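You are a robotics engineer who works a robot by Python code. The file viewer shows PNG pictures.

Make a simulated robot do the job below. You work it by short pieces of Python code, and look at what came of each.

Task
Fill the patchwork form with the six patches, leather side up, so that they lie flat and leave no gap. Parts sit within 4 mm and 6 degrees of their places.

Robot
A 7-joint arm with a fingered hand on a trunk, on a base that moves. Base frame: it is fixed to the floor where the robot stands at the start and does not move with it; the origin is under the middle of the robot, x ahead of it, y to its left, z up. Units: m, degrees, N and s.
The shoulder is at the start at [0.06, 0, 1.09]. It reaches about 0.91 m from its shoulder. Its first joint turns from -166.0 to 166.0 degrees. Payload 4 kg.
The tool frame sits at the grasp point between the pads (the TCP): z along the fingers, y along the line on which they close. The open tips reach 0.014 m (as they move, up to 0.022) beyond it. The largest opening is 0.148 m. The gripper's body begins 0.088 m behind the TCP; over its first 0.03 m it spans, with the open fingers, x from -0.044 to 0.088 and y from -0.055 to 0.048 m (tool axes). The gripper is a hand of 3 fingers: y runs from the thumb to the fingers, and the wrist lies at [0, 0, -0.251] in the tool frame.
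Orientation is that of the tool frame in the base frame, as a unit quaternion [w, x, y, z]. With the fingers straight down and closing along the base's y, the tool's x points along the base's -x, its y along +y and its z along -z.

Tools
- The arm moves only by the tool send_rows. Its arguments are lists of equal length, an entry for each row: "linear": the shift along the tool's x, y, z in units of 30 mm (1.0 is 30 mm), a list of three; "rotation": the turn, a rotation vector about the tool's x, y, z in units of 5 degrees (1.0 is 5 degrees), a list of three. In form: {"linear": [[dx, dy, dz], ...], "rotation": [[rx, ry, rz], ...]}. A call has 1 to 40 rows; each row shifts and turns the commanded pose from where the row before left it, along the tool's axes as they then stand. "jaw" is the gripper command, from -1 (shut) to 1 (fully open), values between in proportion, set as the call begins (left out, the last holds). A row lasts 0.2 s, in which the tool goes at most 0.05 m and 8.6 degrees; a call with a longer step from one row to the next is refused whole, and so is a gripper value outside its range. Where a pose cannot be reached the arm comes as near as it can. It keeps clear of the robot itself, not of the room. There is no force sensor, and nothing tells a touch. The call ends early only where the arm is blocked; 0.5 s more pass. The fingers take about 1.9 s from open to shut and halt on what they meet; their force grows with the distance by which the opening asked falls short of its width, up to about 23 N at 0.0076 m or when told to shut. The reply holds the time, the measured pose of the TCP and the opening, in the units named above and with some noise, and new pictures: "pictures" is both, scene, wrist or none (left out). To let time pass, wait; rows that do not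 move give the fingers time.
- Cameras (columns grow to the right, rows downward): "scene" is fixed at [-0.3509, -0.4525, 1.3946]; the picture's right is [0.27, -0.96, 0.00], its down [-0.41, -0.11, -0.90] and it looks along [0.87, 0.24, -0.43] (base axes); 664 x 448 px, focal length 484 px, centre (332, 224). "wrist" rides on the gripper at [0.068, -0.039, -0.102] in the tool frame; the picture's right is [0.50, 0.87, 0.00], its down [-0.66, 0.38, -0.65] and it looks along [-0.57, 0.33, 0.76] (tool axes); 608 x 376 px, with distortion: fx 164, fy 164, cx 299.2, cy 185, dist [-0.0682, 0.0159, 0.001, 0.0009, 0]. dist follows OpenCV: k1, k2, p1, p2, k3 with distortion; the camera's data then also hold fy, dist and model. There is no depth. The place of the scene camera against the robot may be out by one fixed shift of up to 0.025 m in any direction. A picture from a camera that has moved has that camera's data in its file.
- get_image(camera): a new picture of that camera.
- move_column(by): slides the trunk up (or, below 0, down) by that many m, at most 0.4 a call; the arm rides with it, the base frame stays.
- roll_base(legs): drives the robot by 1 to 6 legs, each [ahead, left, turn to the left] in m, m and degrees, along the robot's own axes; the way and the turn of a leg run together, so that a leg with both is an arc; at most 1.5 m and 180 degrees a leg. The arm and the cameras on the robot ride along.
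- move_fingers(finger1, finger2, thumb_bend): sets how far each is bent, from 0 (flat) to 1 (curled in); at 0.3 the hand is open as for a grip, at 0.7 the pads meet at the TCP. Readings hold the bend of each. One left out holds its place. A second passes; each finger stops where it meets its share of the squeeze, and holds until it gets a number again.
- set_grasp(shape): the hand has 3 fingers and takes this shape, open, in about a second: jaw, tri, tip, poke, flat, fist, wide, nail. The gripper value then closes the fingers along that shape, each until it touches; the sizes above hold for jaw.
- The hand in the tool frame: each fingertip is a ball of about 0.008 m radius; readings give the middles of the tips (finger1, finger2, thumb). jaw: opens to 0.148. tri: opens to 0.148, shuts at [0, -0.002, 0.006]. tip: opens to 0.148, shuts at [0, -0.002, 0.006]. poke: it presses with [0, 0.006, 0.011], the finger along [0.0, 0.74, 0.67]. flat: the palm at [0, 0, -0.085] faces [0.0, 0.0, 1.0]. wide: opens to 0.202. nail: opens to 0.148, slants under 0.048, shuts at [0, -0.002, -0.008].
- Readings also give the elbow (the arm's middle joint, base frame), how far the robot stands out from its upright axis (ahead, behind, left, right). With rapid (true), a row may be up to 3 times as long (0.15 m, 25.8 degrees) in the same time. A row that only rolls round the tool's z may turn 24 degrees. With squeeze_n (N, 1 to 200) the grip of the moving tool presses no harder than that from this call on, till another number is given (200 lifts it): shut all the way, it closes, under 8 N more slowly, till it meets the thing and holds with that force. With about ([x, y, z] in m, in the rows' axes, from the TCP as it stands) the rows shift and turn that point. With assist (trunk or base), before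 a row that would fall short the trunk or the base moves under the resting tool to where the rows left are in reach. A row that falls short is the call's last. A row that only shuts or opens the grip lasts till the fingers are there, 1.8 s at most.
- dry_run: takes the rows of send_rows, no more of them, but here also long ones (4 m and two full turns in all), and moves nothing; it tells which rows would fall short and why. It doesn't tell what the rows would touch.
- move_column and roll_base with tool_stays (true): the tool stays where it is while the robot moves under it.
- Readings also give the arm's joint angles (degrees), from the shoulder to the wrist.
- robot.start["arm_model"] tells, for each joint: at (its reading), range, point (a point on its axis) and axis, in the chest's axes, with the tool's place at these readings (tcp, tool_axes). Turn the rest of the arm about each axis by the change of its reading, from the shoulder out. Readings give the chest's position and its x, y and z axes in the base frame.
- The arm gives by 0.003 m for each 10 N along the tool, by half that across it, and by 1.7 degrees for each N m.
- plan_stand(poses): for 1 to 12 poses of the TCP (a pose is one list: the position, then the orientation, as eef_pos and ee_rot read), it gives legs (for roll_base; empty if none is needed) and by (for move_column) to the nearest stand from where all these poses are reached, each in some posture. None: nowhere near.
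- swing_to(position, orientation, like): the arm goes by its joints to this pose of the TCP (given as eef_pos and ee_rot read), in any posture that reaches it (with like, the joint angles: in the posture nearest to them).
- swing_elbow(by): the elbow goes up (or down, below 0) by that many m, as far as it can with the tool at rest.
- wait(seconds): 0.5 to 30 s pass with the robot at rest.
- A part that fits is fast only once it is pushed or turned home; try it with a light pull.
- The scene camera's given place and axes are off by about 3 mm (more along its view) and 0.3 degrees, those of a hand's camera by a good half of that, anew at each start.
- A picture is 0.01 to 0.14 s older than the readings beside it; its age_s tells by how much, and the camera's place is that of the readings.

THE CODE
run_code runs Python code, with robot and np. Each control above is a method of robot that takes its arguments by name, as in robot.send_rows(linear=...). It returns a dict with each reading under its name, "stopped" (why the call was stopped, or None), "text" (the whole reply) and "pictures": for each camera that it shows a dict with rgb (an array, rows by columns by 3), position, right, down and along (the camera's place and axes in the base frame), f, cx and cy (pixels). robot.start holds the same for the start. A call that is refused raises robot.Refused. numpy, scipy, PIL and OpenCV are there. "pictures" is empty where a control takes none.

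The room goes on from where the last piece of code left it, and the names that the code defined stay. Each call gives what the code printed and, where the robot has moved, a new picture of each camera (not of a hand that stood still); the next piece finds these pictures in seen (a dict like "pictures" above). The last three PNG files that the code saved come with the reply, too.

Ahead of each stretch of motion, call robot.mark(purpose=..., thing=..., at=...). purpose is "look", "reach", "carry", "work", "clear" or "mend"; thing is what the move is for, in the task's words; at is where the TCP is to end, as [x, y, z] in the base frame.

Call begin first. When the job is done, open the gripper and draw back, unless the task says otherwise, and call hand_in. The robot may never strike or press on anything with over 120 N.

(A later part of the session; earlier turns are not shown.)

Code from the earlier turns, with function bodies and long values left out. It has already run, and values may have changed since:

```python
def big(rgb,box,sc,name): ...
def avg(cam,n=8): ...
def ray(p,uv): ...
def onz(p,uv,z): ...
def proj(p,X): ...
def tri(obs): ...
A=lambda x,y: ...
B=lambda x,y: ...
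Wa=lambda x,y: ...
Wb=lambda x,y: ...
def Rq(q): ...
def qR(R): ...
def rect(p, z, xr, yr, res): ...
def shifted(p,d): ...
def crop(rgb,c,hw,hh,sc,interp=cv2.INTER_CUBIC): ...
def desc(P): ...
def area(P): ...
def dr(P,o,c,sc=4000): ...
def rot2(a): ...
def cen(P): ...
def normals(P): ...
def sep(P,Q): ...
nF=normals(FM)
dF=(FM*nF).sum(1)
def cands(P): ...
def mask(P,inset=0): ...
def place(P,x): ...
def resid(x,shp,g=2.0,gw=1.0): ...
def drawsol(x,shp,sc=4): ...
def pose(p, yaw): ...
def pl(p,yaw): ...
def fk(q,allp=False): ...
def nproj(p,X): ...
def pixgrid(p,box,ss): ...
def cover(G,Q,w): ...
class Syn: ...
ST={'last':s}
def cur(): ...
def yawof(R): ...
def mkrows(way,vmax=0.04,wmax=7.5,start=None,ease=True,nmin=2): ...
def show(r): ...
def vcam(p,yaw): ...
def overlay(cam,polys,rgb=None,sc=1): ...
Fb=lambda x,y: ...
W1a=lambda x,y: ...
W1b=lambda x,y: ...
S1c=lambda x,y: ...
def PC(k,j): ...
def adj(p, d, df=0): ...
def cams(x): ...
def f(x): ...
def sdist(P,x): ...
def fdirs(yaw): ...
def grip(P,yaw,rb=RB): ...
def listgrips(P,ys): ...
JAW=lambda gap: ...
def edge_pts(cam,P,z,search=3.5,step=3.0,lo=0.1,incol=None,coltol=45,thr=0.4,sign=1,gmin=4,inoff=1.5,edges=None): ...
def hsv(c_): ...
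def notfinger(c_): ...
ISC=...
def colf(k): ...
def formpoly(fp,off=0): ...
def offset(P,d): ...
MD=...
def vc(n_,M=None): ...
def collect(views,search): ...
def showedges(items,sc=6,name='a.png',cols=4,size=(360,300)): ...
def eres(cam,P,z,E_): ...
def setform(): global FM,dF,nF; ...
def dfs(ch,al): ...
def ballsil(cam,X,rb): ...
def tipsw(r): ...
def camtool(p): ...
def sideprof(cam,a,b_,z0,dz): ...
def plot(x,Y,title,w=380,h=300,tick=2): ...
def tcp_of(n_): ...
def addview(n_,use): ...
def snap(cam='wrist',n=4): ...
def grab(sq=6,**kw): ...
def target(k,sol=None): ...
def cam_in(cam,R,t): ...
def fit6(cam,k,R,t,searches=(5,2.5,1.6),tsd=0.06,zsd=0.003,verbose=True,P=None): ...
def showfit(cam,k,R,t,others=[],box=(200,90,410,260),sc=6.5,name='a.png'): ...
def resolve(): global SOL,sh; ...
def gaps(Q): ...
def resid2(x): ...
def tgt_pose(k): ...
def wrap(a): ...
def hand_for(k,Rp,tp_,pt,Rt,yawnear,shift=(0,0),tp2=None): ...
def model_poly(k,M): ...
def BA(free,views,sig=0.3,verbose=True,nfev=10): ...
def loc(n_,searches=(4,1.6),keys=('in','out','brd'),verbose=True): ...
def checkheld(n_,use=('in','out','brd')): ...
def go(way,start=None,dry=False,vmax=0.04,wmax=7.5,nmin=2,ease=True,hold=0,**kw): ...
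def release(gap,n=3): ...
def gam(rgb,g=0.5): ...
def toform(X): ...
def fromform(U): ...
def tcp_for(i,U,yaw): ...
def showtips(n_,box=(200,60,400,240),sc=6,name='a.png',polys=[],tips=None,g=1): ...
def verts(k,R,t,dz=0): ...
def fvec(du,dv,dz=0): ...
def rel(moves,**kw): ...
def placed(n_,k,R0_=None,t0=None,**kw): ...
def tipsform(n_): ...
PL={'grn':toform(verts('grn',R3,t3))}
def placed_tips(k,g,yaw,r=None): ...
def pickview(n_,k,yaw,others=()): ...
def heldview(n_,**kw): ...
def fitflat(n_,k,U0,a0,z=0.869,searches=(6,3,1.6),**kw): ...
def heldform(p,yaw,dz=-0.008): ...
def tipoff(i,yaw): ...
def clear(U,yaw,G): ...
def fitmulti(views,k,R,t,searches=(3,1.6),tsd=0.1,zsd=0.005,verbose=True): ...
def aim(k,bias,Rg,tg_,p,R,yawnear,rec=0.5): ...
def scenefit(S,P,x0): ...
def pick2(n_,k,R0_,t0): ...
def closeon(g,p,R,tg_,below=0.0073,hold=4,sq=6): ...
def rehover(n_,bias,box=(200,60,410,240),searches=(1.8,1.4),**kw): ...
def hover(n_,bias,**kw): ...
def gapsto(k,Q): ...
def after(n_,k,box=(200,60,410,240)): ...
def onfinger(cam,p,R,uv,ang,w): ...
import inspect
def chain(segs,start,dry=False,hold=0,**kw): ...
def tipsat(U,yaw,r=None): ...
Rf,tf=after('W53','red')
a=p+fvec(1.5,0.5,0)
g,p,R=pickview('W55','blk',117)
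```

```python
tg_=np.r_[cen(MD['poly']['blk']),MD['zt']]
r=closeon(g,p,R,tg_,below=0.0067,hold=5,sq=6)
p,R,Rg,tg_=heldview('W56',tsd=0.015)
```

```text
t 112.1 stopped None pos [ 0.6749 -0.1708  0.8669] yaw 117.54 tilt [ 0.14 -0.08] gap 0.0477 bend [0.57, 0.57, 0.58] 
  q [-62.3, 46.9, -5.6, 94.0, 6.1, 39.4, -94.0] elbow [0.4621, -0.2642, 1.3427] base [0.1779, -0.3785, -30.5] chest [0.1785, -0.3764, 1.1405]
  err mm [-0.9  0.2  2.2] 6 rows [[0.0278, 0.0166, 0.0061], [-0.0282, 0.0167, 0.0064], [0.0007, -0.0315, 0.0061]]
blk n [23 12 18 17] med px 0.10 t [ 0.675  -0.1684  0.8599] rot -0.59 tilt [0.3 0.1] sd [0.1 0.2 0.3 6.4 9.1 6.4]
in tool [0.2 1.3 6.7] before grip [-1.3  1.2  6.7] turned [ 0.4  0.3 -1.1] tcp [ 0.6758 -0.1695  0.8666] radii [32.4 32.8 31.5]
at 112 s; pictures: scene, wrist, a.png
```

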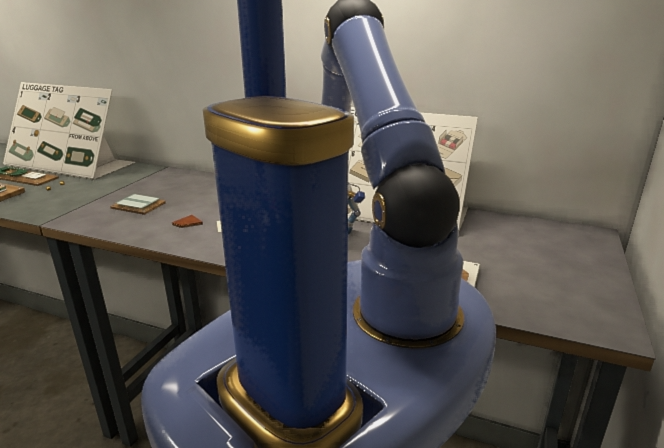

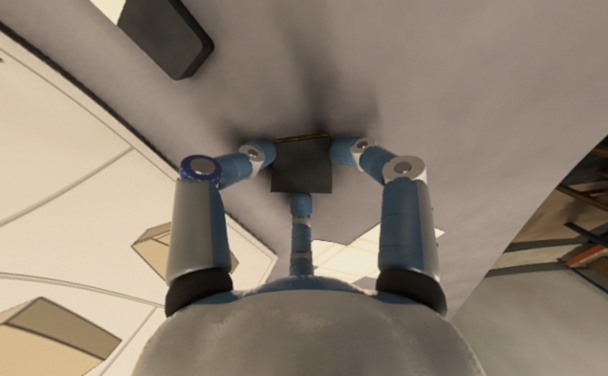

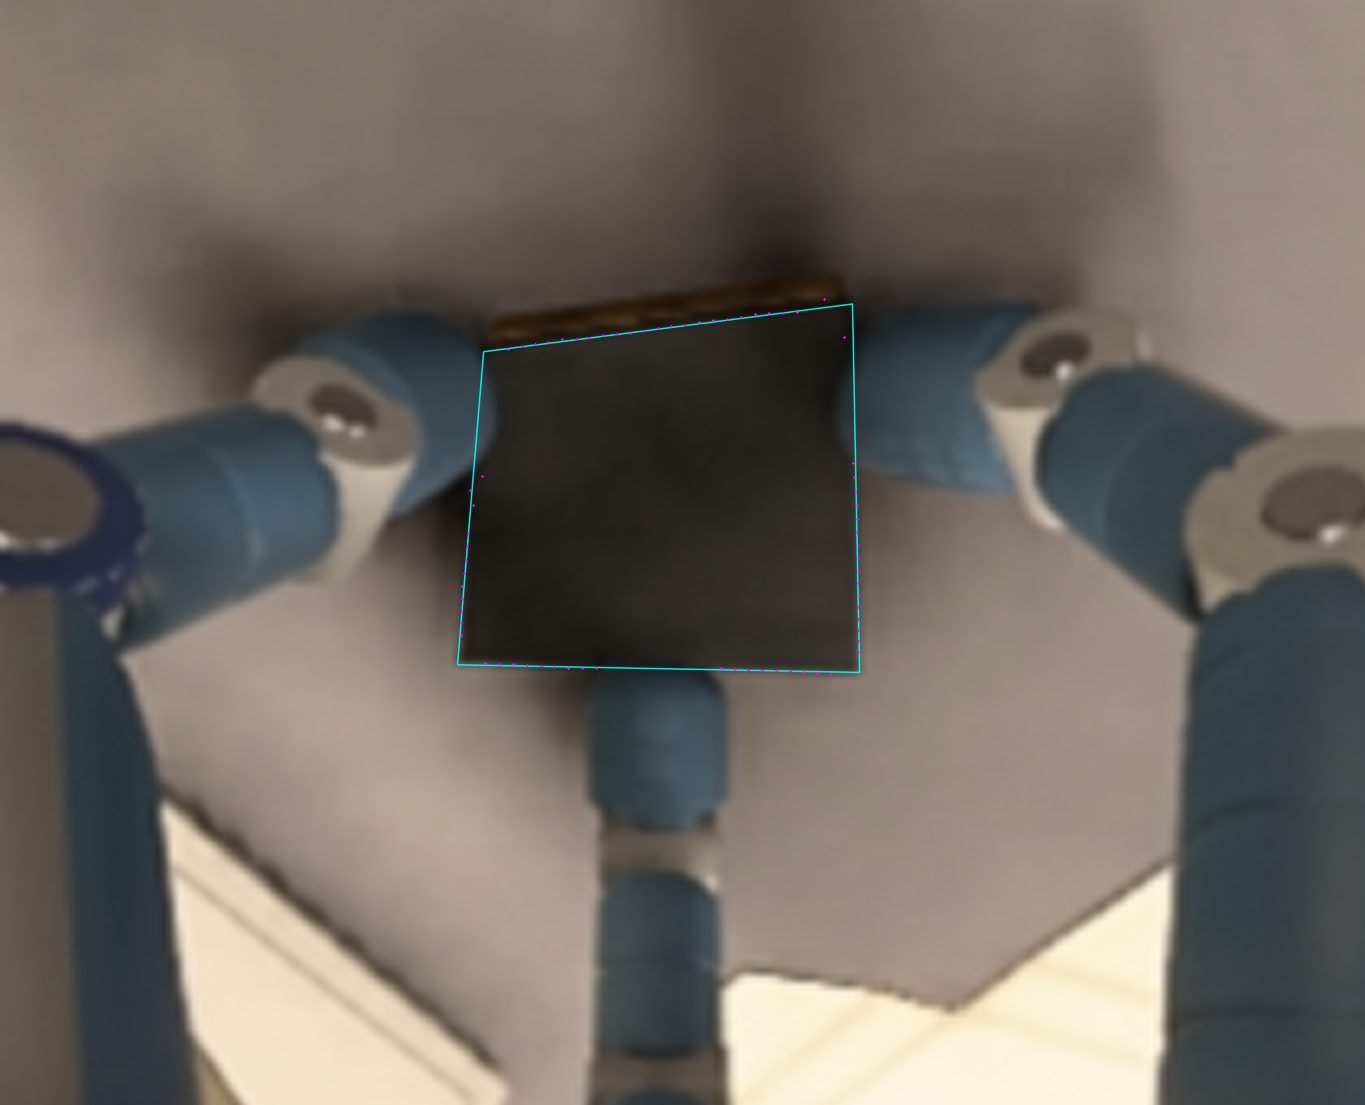

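```python
def allgaps(k,Q):
    g_=[float(sep(Q,PL[j])) for j in PL if j!=k];return np.r_[g_,(dF-Q@nF.T).min(0)]
def bestbias(k,rimextra=0.0):
    from scipy.optimize import minimize
    Q0=toform(target(k));c_=cen(Q0)
    def Q(x): return (Q0-c_)@rot2(np.radians(x[2])).T+c_+x[:2]
    def f(x):
        g_=allgaps(k,Q(x));g_[-5:]-=rimextra;return np.log(np.sum(np.exp(-3*g_)))
    o=minimize(f,[0.1,0.1,0.1],method='Nelder-Mead');print(k,'bias',o.x.round(2),gapsto(k,Q(o.x)),Q(o.x).round(1).tolist());return tuple(o.x)
BB=bestbias('blk')
xy,yw=aim('blk',BB,Rg,tg_,p,R,-46);print(xy,yw)
robot.mark(purpose='carry',thing='black patch',at=[*xy.round(4).tolist(),0.886])
r=chain([([((p[0],p[1]-0.001,0.879),yawof(R))],dict(vmax=0.007,nmin=2,ease=False)),([((p[0]-0.008,p[1]-0.012,0.898),yawof(R)-12)],dict(vmax=0.016,nmin=2,ease=False))],(p,R),hold=1)
p,R,Rg,tg_=heldview('W57',tsd=0.015)
xy,yw=aim('blk',BB,Rg,tg_,p,R,-46)
way2=[((0.645,-0.215,0.907),75),((xy[0]+0.008,xy[1]+0.018,0.907),yw+12),((*xy,0.8905),yw)]
go(way2,start=(p,R),vmax=0.024,dry=True)
```

```text
blk bias [ 0.74 -0.68 -0.4 ] {'yel': 1.8, 'red': 1.6, 'back': 1.6, 'left': 2.0} [[2.0, 96.2], [2.0, 55.2], [48.6, 40.0], [57.9, 96.2]]
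[ 0.56639412 -0.36366566] -45.03285532193547
t 113.6 stopped None pos [ 0.6667 -0.1809  0.8985] yaw 105.40 tilt [0.2  0.26] gap 0.0477 bend [0.57, 0.57, 0.58] 
  q [-63.4, 41.6, -8.1, 97.7, 8.4, 41.0, -84.7] elbow [0.4438, -0.2717, 1.3648] base [0.1779, -0.3785, -30.5] chest [0.1783, -0.3766, 1.1405]
  err mm [-1.1  0.6  0.5] 5 rows [[0.0278, 0.0166, 0.0061], [-0.0282, 0.0167, 0.0064], [0.0007, -0.0315, 0.0061]]
blk n [21  2 13 17] med px 0.08 t [ 0.665  -0.1801  0.8907] rot -12.30 tilt [-0.1 -0.6] sd [0.2 0.3 0.5 8.1 9.2 5.5]
in tool [-0.2  1.6  7.4] before grip [-1.3  1.2  6.7] turned [ 0.7  0.  -0.9] tcp [ 0.6652 -0.1817  0.8981] radii [32.4 32.8 31.5]
23 every row is in reach
fingertips at the last pose, as now bent (base frame): [[0.599, -0.356, 0.884], [0.559, -0.395, 0.884], [0.545, -0.341, 0.884]]
at 114 s; pictures: scene, wrist, a.png
```

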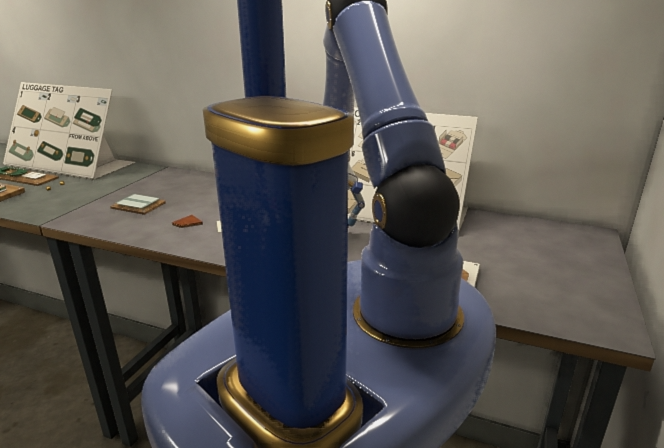

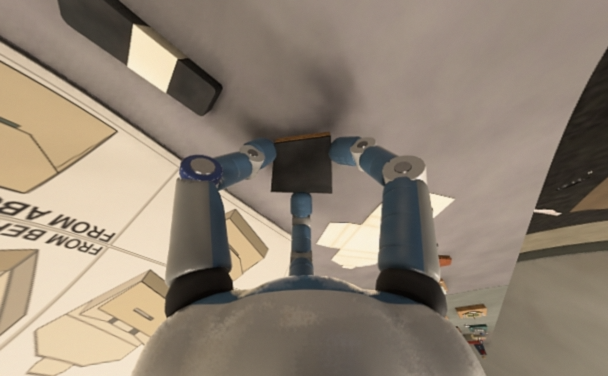

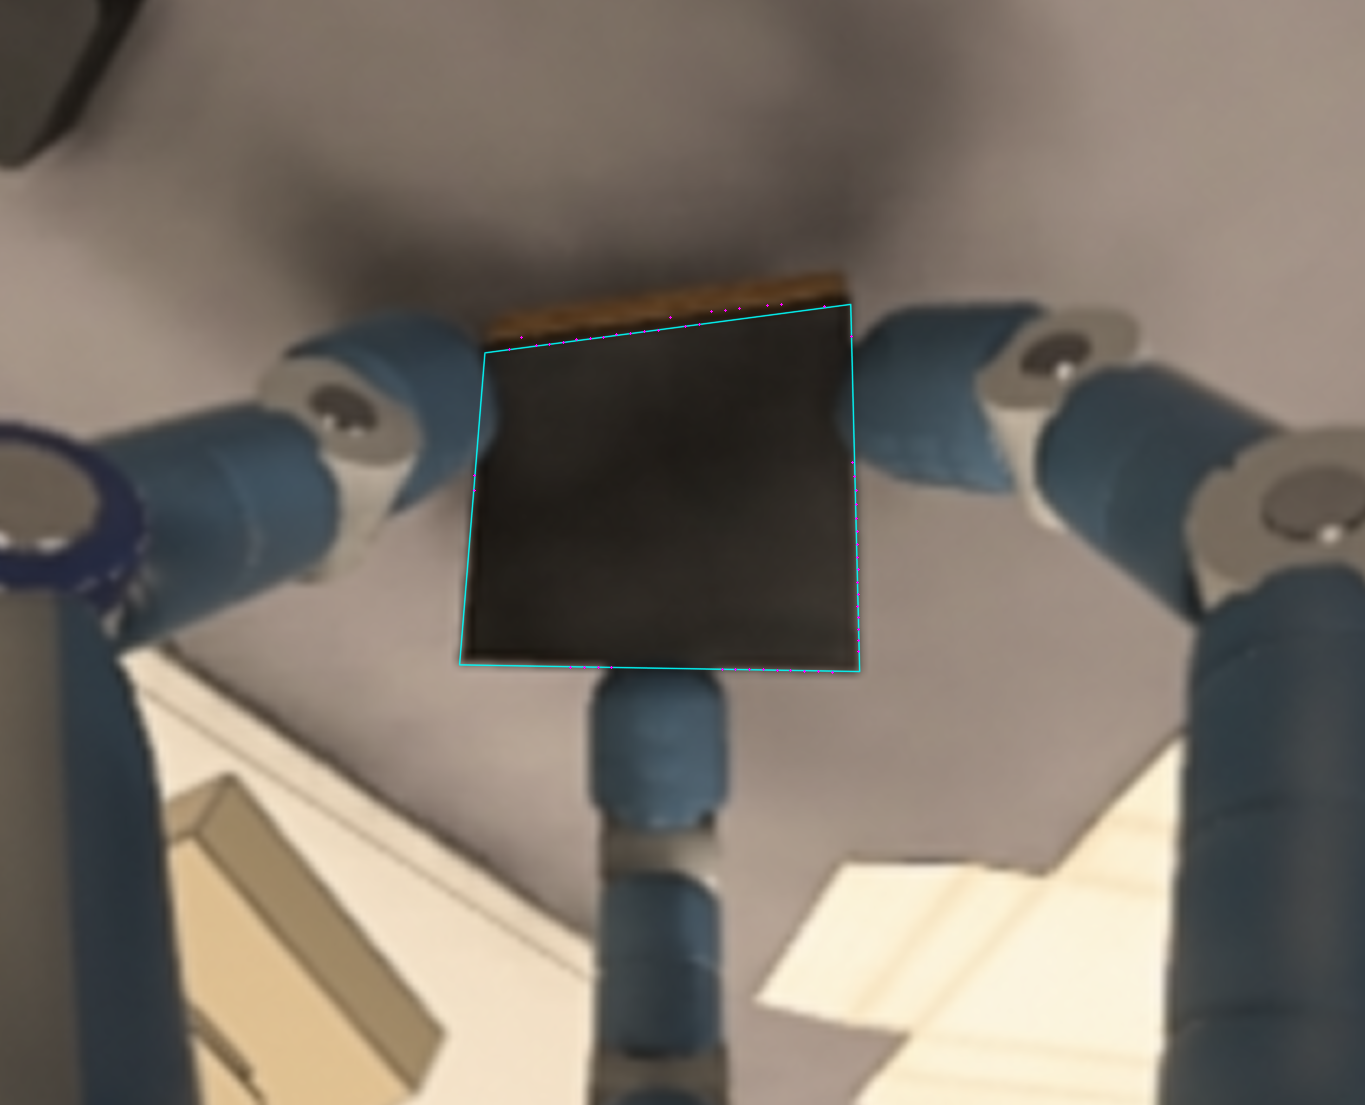

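```python
r=go(way2,start=(p,R),vmax=0.024,hold=2)
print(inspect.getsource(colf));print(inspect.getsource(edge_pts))
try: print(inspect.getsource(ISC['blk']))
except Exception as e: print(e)
p,R,Rg,tg_,xy,yw=hover('W58',BB,tsd=0.012,zsd=0.0005)
```

```text
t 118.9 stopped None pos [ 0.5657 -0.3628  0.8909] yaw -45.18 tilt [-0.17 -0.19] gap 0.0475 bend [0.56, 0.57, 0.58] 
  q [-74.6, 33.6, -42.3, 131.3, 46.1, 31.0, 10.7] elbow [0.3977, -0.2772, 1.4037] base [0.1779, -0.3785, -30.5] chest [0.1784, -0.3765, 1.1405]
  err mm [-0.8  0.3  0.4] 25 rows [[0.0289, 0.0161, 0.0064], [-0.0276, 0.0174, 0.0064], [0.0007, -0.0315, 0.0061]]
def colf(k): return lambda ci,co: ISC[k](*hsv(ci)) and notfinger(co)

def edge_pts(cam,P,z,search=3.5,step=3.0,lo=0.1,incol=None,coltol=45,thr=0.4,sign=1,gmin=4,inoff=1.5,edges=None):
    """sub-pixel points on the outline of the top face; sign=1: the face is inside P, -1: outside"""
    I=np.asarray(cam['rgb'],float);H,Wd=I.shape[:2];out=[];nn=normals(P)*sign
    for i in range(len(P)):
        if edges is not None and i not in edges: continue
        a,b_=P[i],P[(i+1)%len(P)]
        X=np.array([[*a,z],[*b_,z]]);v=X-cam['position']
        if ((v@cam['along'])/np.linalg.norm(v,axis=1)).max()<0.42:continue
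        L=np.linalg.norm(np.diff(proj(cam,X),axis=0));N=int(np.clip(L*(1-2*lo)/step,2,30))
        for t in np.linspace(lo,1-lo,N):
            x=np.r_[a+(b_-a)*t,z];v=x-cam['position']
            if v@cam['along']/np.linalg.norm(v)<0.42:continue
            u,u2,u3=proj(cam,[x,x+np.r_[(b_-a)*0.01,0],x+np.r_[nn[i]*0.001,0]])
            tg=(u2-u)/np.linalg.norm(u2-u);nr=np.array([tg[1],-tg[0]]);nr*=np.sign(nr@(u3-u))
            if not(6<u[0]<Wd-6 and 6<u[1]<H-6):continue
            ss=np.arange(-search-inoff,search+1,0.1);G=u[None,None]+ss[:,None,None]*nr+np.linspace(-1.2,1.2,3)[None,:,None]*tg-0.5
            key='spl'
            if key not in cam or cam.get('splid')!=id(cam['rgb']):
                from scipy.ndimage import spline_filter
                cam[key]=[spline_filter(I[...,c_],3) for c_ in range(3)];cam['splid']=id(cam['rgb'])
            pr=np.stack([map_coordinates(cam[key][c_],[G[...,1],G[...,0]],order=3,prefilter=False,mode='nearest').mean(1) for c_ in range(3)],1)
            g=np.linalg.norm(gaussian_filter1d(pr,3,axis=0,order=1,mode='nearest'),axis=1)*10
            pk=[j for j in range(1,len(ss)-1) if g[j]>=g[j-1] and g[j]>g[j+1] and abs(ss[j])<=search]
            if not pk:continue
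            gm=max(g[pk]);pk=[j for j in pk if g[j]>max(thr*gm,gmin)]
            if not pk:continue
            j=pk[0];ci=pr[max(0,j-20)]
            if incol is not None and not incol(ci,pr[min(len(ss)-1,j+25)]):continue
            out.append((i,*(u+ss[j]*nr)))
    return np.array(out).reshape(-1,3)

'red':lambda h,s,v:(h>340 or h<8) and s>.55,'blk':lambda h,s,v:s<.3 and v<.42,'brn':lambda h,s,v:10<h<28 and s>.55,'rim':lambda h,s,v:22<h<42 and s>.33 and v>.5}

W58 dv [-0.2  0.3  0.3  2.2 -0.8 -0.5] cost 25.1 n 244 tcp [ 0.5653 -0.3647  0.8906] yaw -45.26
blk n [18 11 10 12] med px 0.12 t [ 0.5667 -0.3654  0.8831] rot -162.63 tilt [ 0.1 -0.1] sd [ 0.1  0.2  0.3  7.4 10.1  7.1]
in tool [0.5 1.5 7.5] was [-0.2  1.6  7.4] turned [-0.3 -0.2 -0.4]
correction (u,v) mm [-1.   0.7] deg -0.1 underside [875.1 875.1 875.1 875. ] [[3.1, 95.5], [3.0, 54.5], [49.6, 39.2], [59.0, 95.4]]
at 119 s; pictures: scene, wrist, a.png
```

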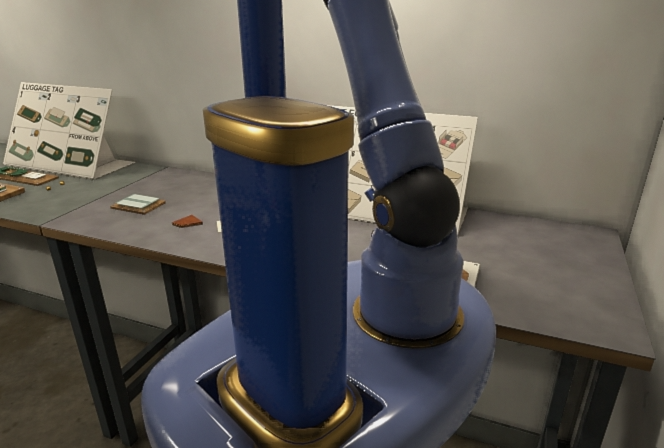

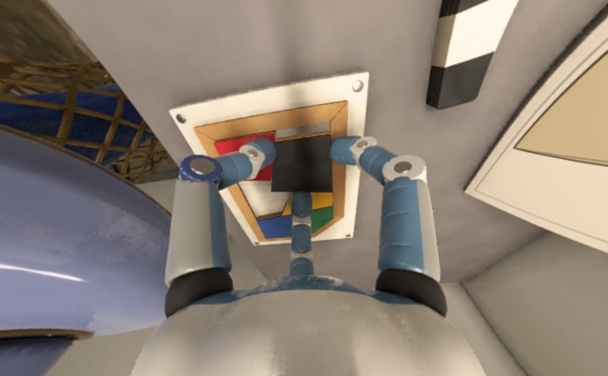

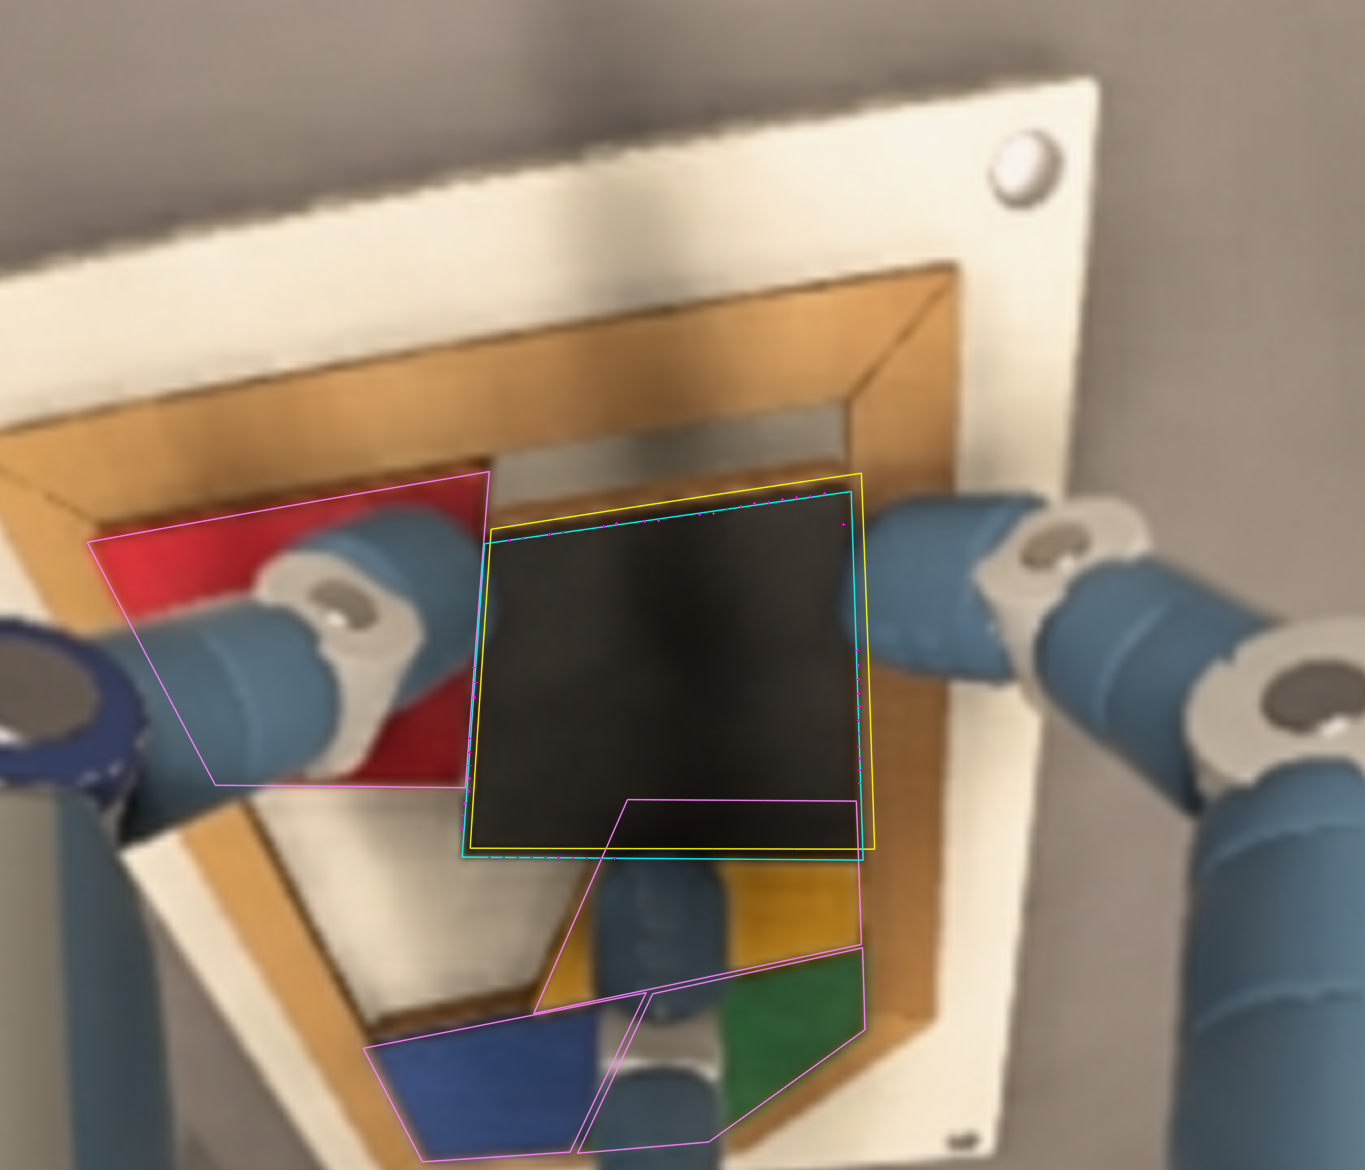

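```python
ISC['blk']=lambda h,s,v:(s<.3 and v<.42) or (v<.22 and s<.5)
r=go([((*xy,0.8863),yw)],start=(p,R),vmax=0.004,nmin=1,ease=False,hold=2,squeeze_n=3)
p,R,Rg,tg_,xy,yw=hover('W59',BB,tsd=0.012,zsd=0.0007)
print(gapsto('blk',toform(verts('blk',Rg,tg_,-.008))))
```

```text
t 120.1 stopped None pos [ 0.568  -0.3633  0.8864] yaw -45.59 tilt [ 0.15 -0.06] gap 0.0488 bend [0.56, 0.57, 0.57] 
  q [-73.8, 34.3, -41.4, 131.1, 47.1, 30.4, 10.2] elbow [0.4014, -0.2774, 1.4037] base [0.1779, -0.3785, -30.5] chest [0.1784, -0.3765, 1.1405]
  err mm [1.9 0.5 0.1] 4 rows [[0.0289, 0.0169, 0.0055], [-0.0282, 0.0169, 0.0057], [-0.0001, -0.0315, 0.0051]]
W59 dv [ 0.7  0.6  1.6  1.8  0.2 -0.2] cost 28.9 n 246 tcp [ 0.5677 -0.3642  0.8862] yaw -45.49
blk n [19 14 20 18] med px 0.09 t [ 0.5688 -0.365   0.8787] rot -163.00 tilt [-0.1 -0.5] sd [0.1 0.2 0.3 5.  7.6 5.4]
in tool [0.2 1.3 7.5] was [-0.2  1.6  7.4] turned [ 0.2 -0.1 -0.5]
correction (u,v) mm [-0.3 -1.3] deg 0.2 underside [871.  870.9 870.4 870.4] [[2.5, 97.8], [2.2, 56.7], [48.7, 41.2], [58.4, 97.3]]
{'yel': 1.5, 'red': 2.9, 'back': 0.0, 'left': 2.2}
at 120 s; pictures: scene, wrist, a.png
```

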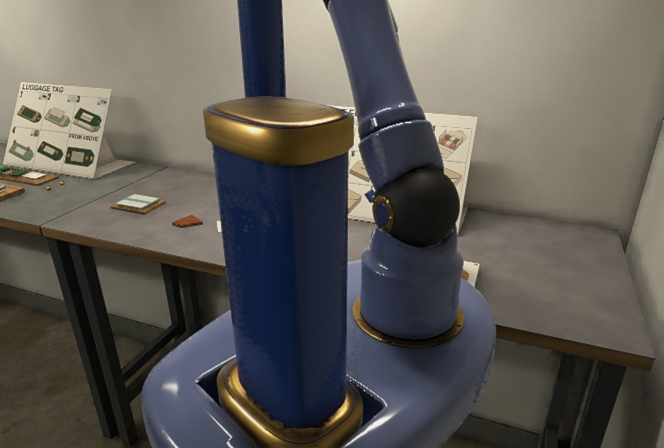

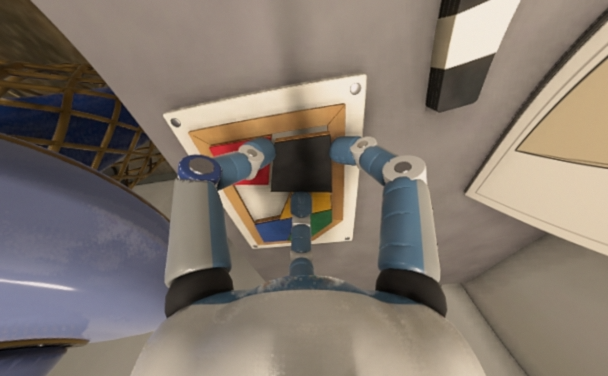

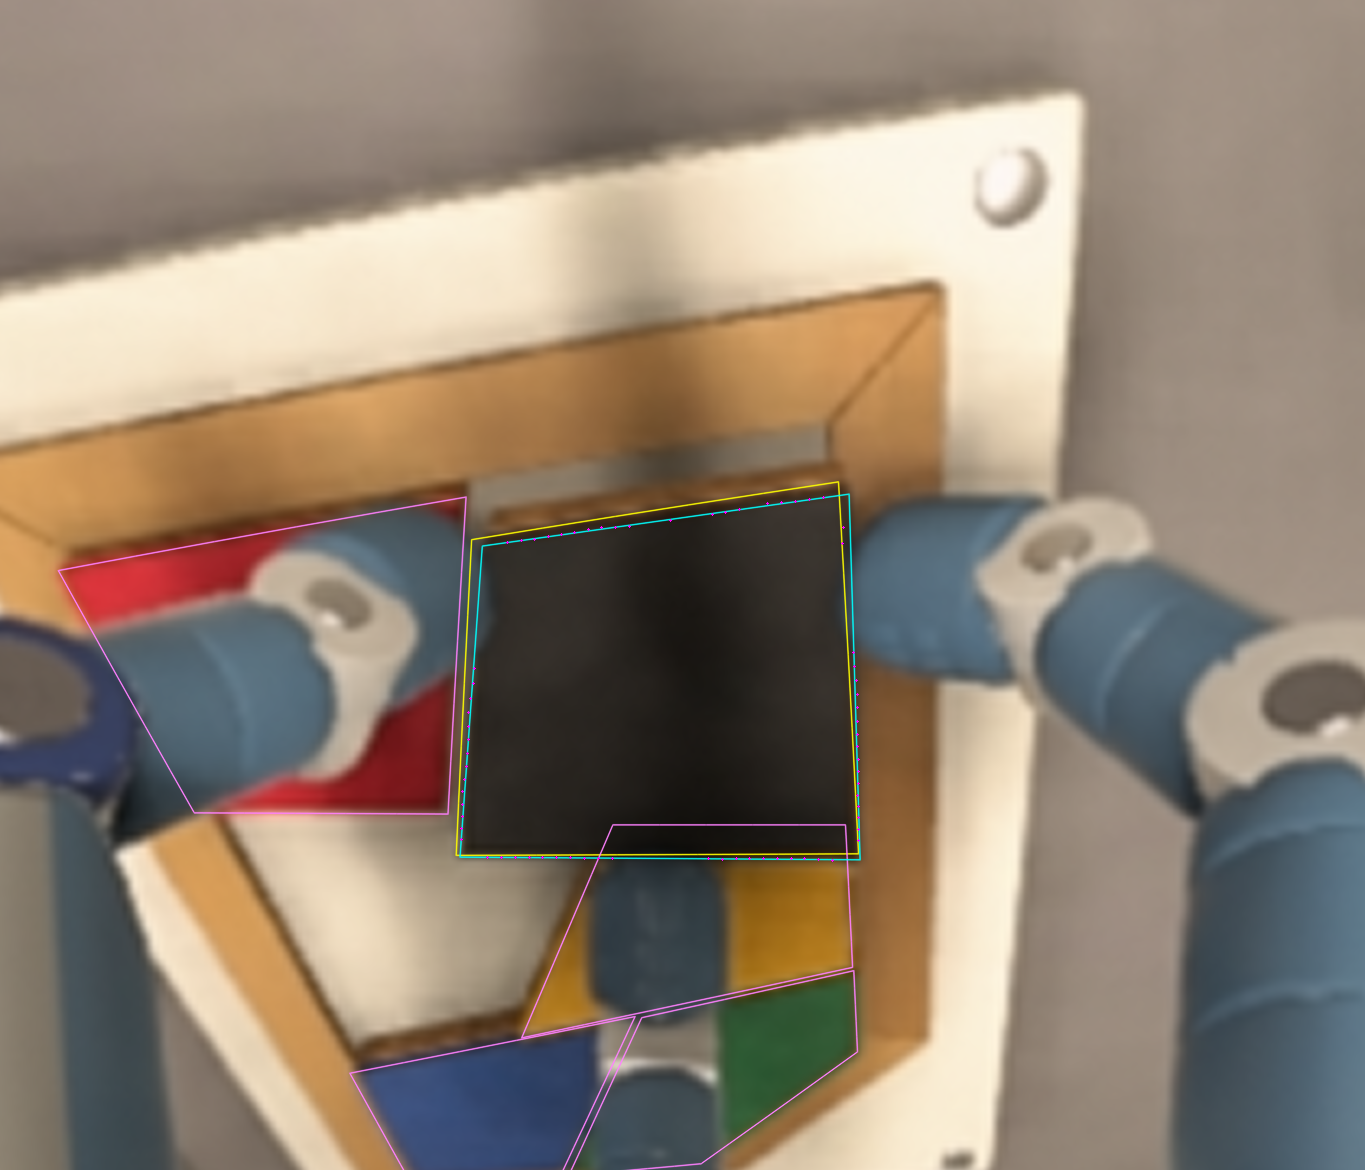

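```python
r=go([((*xy,0.8861),yw)],start=(p,R),vmax=0.004,nmin=1,ease=False,hold=1)
p,R,Rg,tg_,xy,yw=hover('W60',BB,tsd=0.012,zsd=0.0007)
print(gapsto('blk',toform(verts('blk',Rg,tg_,-.008))))
```

```text
t 120.8 stopped None pos [ 0.5656 -0.3615  0.8877] yaw -45.59 tilt [ 0.15 -0.06] gap 0.0488 bend [0.56, 0.57, 0.57] 
  q [-74.1, 34.0, -41.4, 131.5, 47.0, 30.2, 10.4] elbow [0.3999, -0.2777, 1.4047] base [0.1779, -0.3785, -30.5] chest [0.1785, -0.3765, 1.1405]
  err mm [-0.8  2.2  1.6] 2 rows [[0.0289, 0.0169, 0.0055], [-0.0282, 0.0169, 0.0057], [-0.0001, -0.0315, 0.0051]]
W60 dv [ 0.5 -0.1  0.2  2.1 -0.  -0.1] cost 24.2 n 242 tcp [ 0.5658 -0.3635  0.887 ] yaw -45.49
blk n [22 15 21 18] med px 0.08 t [ 0.5671 -0.3643  0.8795] rot -162.74 tilt [-0.2 -0.5] sd [0.1 0.2 0.3 4.9 7.5 5.3]
in tool [0.4 1.4 7.5] was [-0.2  1.6  7.4] turned [ 0.1 -0.2 -0.3]
correction (u,v) mm [0.2 0.4] deg 0.1 underside [871.8 871.7 871.2 871.3] [[1.9, 95.9], [1.7, 54.9], [48.3, 39.5], [57.8, 95.7]]
{'yel': 1.8, 'red': 1.2, 'back': 1.9, 'left': 1.7}
at 121 s; pictures: scene, wrist, a.png
```

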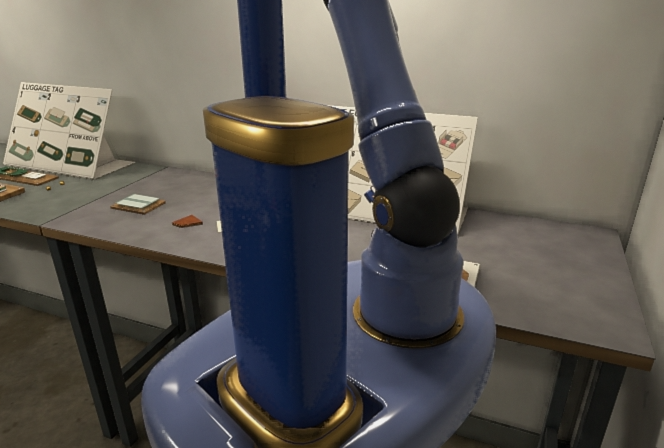

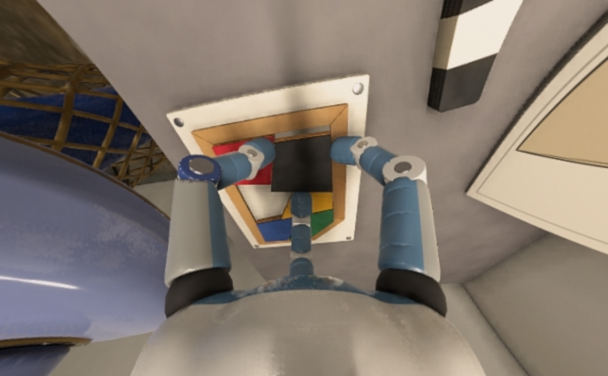

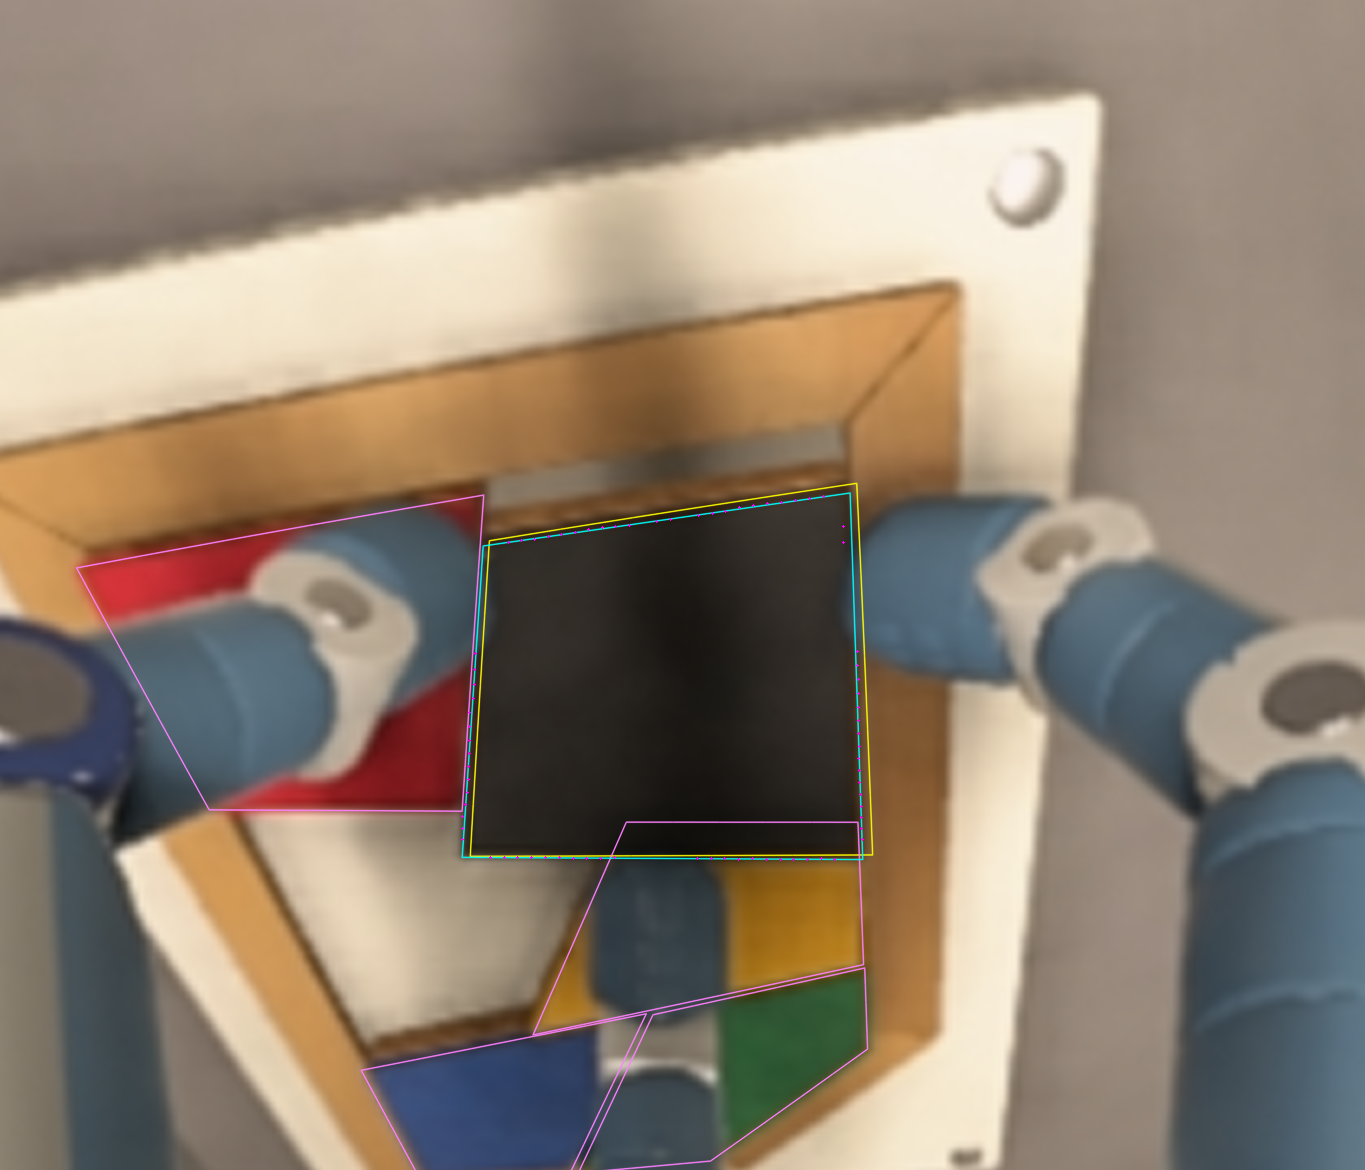

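```python
r=go([((p[0],p[1],0.8859),yawof(R))],start=(p,R),vmax=0.004,nmin=1,ease=False,hold=1,squeeze_n=1)
p,R,Rg,tg_,xy,yw=hover('W61',BB,tsd=0.02,zsd=0.002)
print(gapsto('blk',toform(verts('blk',Rg,tg_,-.008))))
```

```text
t 121.6 stopped None pos [ 0.5669 -0.3616  0.8862] yaw -45.59 tilt [ 0.04 -0.11] gap 0.0507 bend [0.56, 0.57, 0.57] 
  q [-74.0, 34.2, -41.2, 131.4, 47.2, 30.1, 10.3] elbow [0.4002, -0.2778, 1.4033] base [0.1779, -0.3785, -30.5] chest [0.1783, -0.3765, 1.1405]
  err mm [1.1 1.9 0.3] 2 rows [[0.0289, 0.0169, 0.0055], [-0.0289, 0.0173, 0.0063], [-0.0001, -0.0315, 0.0051]]
W61 dv [ 0.5 -0.5  1.6  2.4 -0.5  0.3] cost 26.7 n 244 tcp [ 0.5658 -0.3633  0.8856] yaw -45.51
blk n [19 15 19 18] med px 0.09 t [ 0.5671 -0.3638  0.8789] rot -163.08 tilt [ 0.5 -0.2] sd [0.1 0.2 0.3 5.5 8.7 5.6]
in tool [0.5 1.3 6.7] was [-0.2  1.6  7.4] turned [-0.2  0.6 -0.6]
correction (u,v) mm [0.6 0.6] deg 0.2 underside [870.7 871.1 871.2 870.6] [[1.6, 95.9], [1.2, 54.9], [47.7, 39.2], [57.5, 95.4]]
{'yel': 2.0, 'red': 0.8, 'back': 1.9, 'left': 1.2}
at 122 s; pictures: scene, wrist, a.png
```

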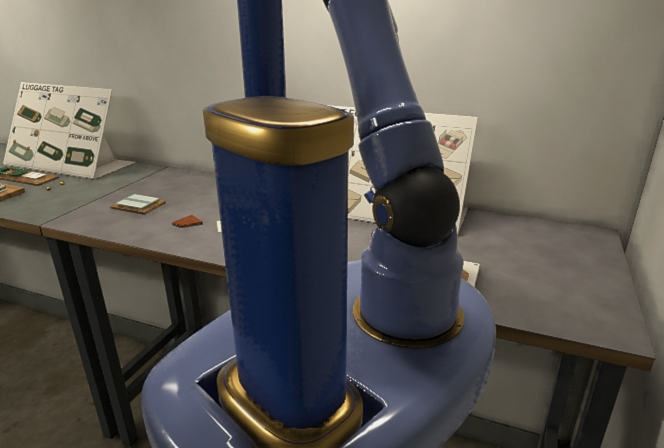

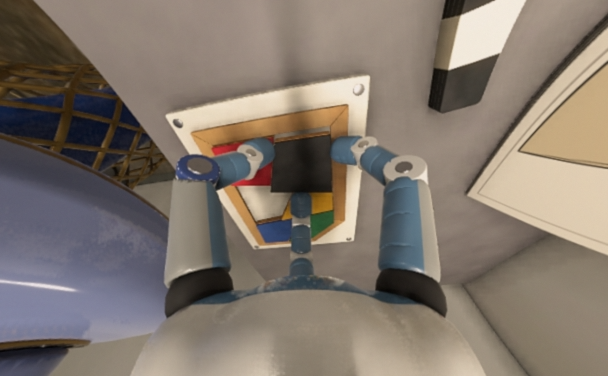

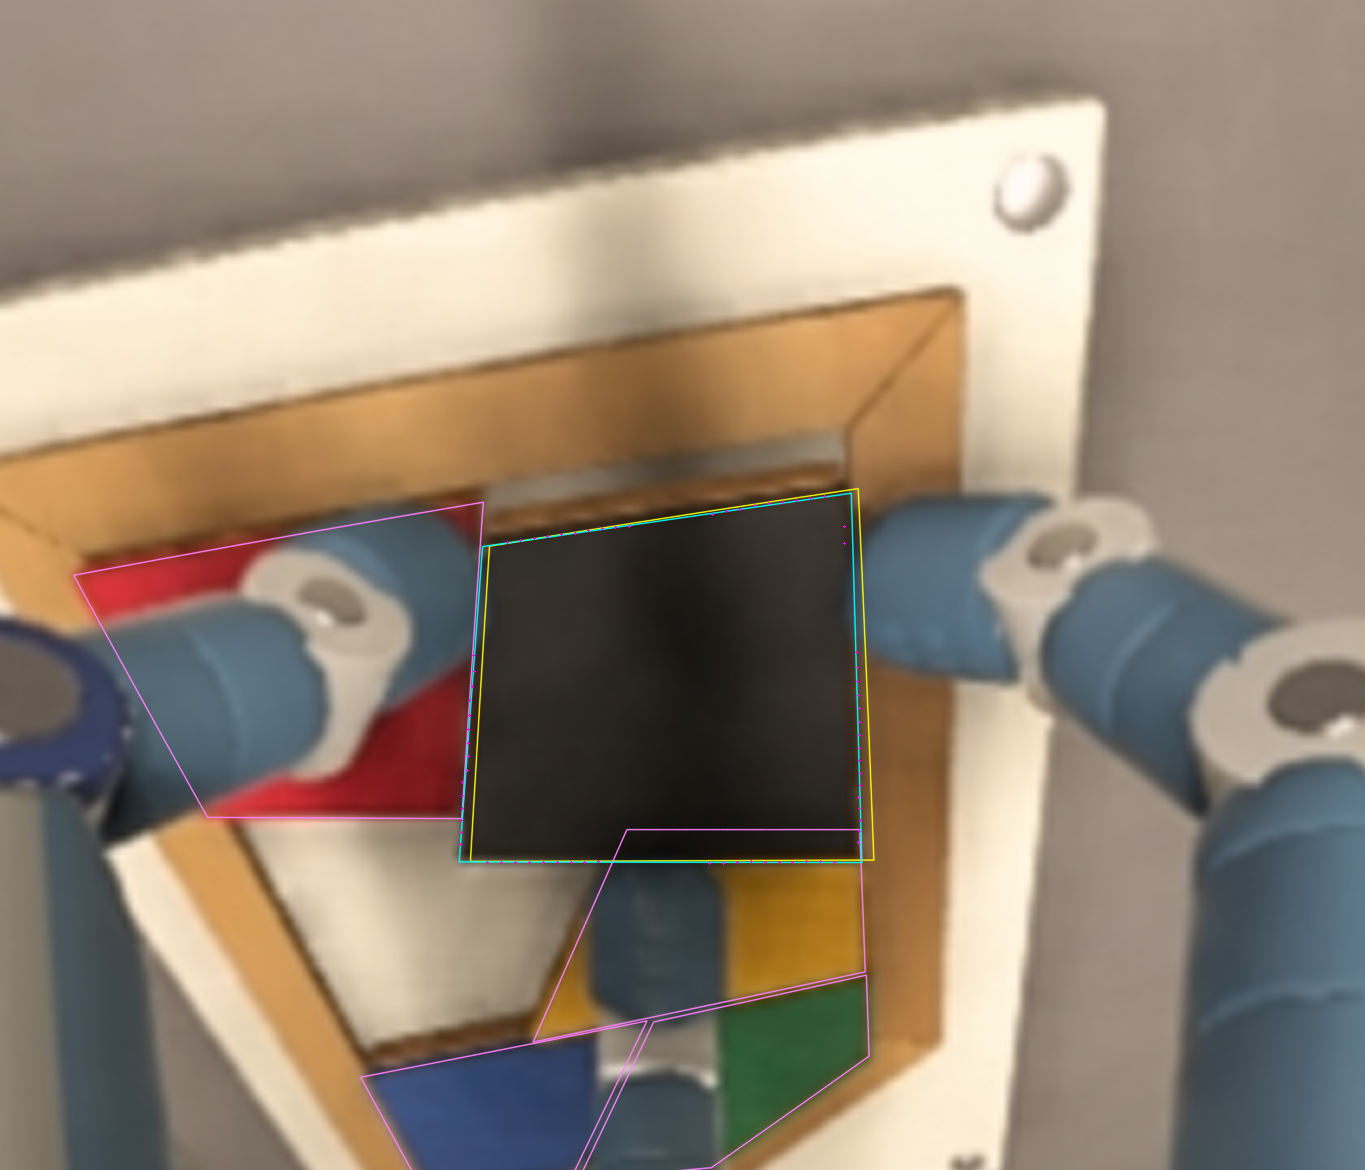

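```python
r=rel([(0.6,0.4,0)],vmax=0.005,nmin=1,ease=False,hold=1)
p,R,Rg,tg_,xy,yw=hover('W62',BB,tsd=0.02,zsd=0.001)
gp=gapsto('blk',toform(verts('blk',Rg,tg_,-.008)));print(gp)
if min(gp.values())>=0.9:
    release(0.058,n=2)
    Rf,tf=after('W63','blk');print(tipsform('W63'))
```

```text
t 122.3 stopped None pos [ 0.5665 -0.362   0.8861] yaw -45.59 tilt [ 0.04 -0.11] gap 0.0489 bend [0.56, 0.56, 0.57] 
  q [-73.8, 34.1, -41.2, 131.3, 47.1, 30.2, 10.2] elbow [0.4004, -0.2773, 1.4053] base [0.1779, -0.3785, -30.5] chest [0.1784, -0.3765, 1.1405]
  err mm [0.4 2.2 0.2] 2 rows [[0.0289, 0.0169, 0.0055], [-0.0289, 0.0173, 0.0063], [-0.0001, -0.0315, 0.0051]]
W62 dv [ 1.  -0.2  0.8  1.6  0.1  0.2] cost 25.0 n 243 tcp [ 0.5661 -0.364   0.886 ] yaw -45.53
blk n [19 15 21 18] med px 0.09 t [ 0.5675 -0.3648  0.8782] rot -163.04 tilt [ 0.7 -0.3] sd [0.1 0.2 0.3 5.6 8.9 6.1]
in tool [0.4 1.5 7.8] was [-0.2  1.6  7.4] turned [-0.1  0.6 -0.5]
correction (u,v) mm [-0.3  0.1] deg 0.2 underside [870.  870.5 870.6 869.8] [[2.6, 96.4], [2.2, 55.3], [48.7, 39.7], [58.5, 95.9]]
{'yel': 1.2, 'red': 1.6, 'back': 1.4, 'left': 2.2}
t 123.5 stopped None pos [ 0.5666 -0.362   0.8859] yaw -45.59 tilt [ 0.04 -0.11] gap 0.0586 bend [0.54, 0.54, 0.54] 
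  q [-73.8, 34.2, -41.2, 131.4, 47.1, 30.2, 10.2] elbow [0.4004, -0.2773, 1.4053] base [0.1779, -0.3785, -30.5] chest [0.1784, -0.3765, 1.1405]
[[0.0316, 0.0193, 0.0071], [-0.0334, 0.02, 0.006], [0.0001, -0.0366, 0.0056]]
W63 dv [ 0.9 -0.2  0.8  1.4  0.4  0.2] cost 27.7 n 250 tcp [ 0.5661 -0.364   0.8858] yaw -45.51
blk n [23 20 16 24] med px 0.14 t [ 0.5683 -0.3641  0.8706] rot -162.68 tilt [1.2 0.5] sd [ 0.1  0.2  0.3  7.1 10.3  4.1]
  off mm (u,v) [0.3 0.1] deg -0.5 under [[1.7, 96.9], [1.6, 55.9], [48.2, 40.6], [57.6, 96.8]] [861.8 862.6 863.4 862.4]
blk n [23 20 15 23] med px 0.28 t [ 0.5682 -0.3644  0.8696] rot -162.73 tilt [0. 0.] sd [0.1 0.1 0.2 1.  1.  3.8]
  off mm (u,v) [0.6 0. ] deg -0.6 under [[2.0, 97.0], [1.8, 55.9], [48.4, 40.6], [57.9, 96.8]] [861.6 861.6 861.6 861.6]
{'yel': 1.9, 'red': 2.3, 'back': 0.8, 'left': 1.8}
[[ 16.62862834 105.84315141]
 [ 67.36588586  65.20541599]
 [  5.58962484  42.63291256]]
at 124 s; pictures: scene, wrist, a.png
```

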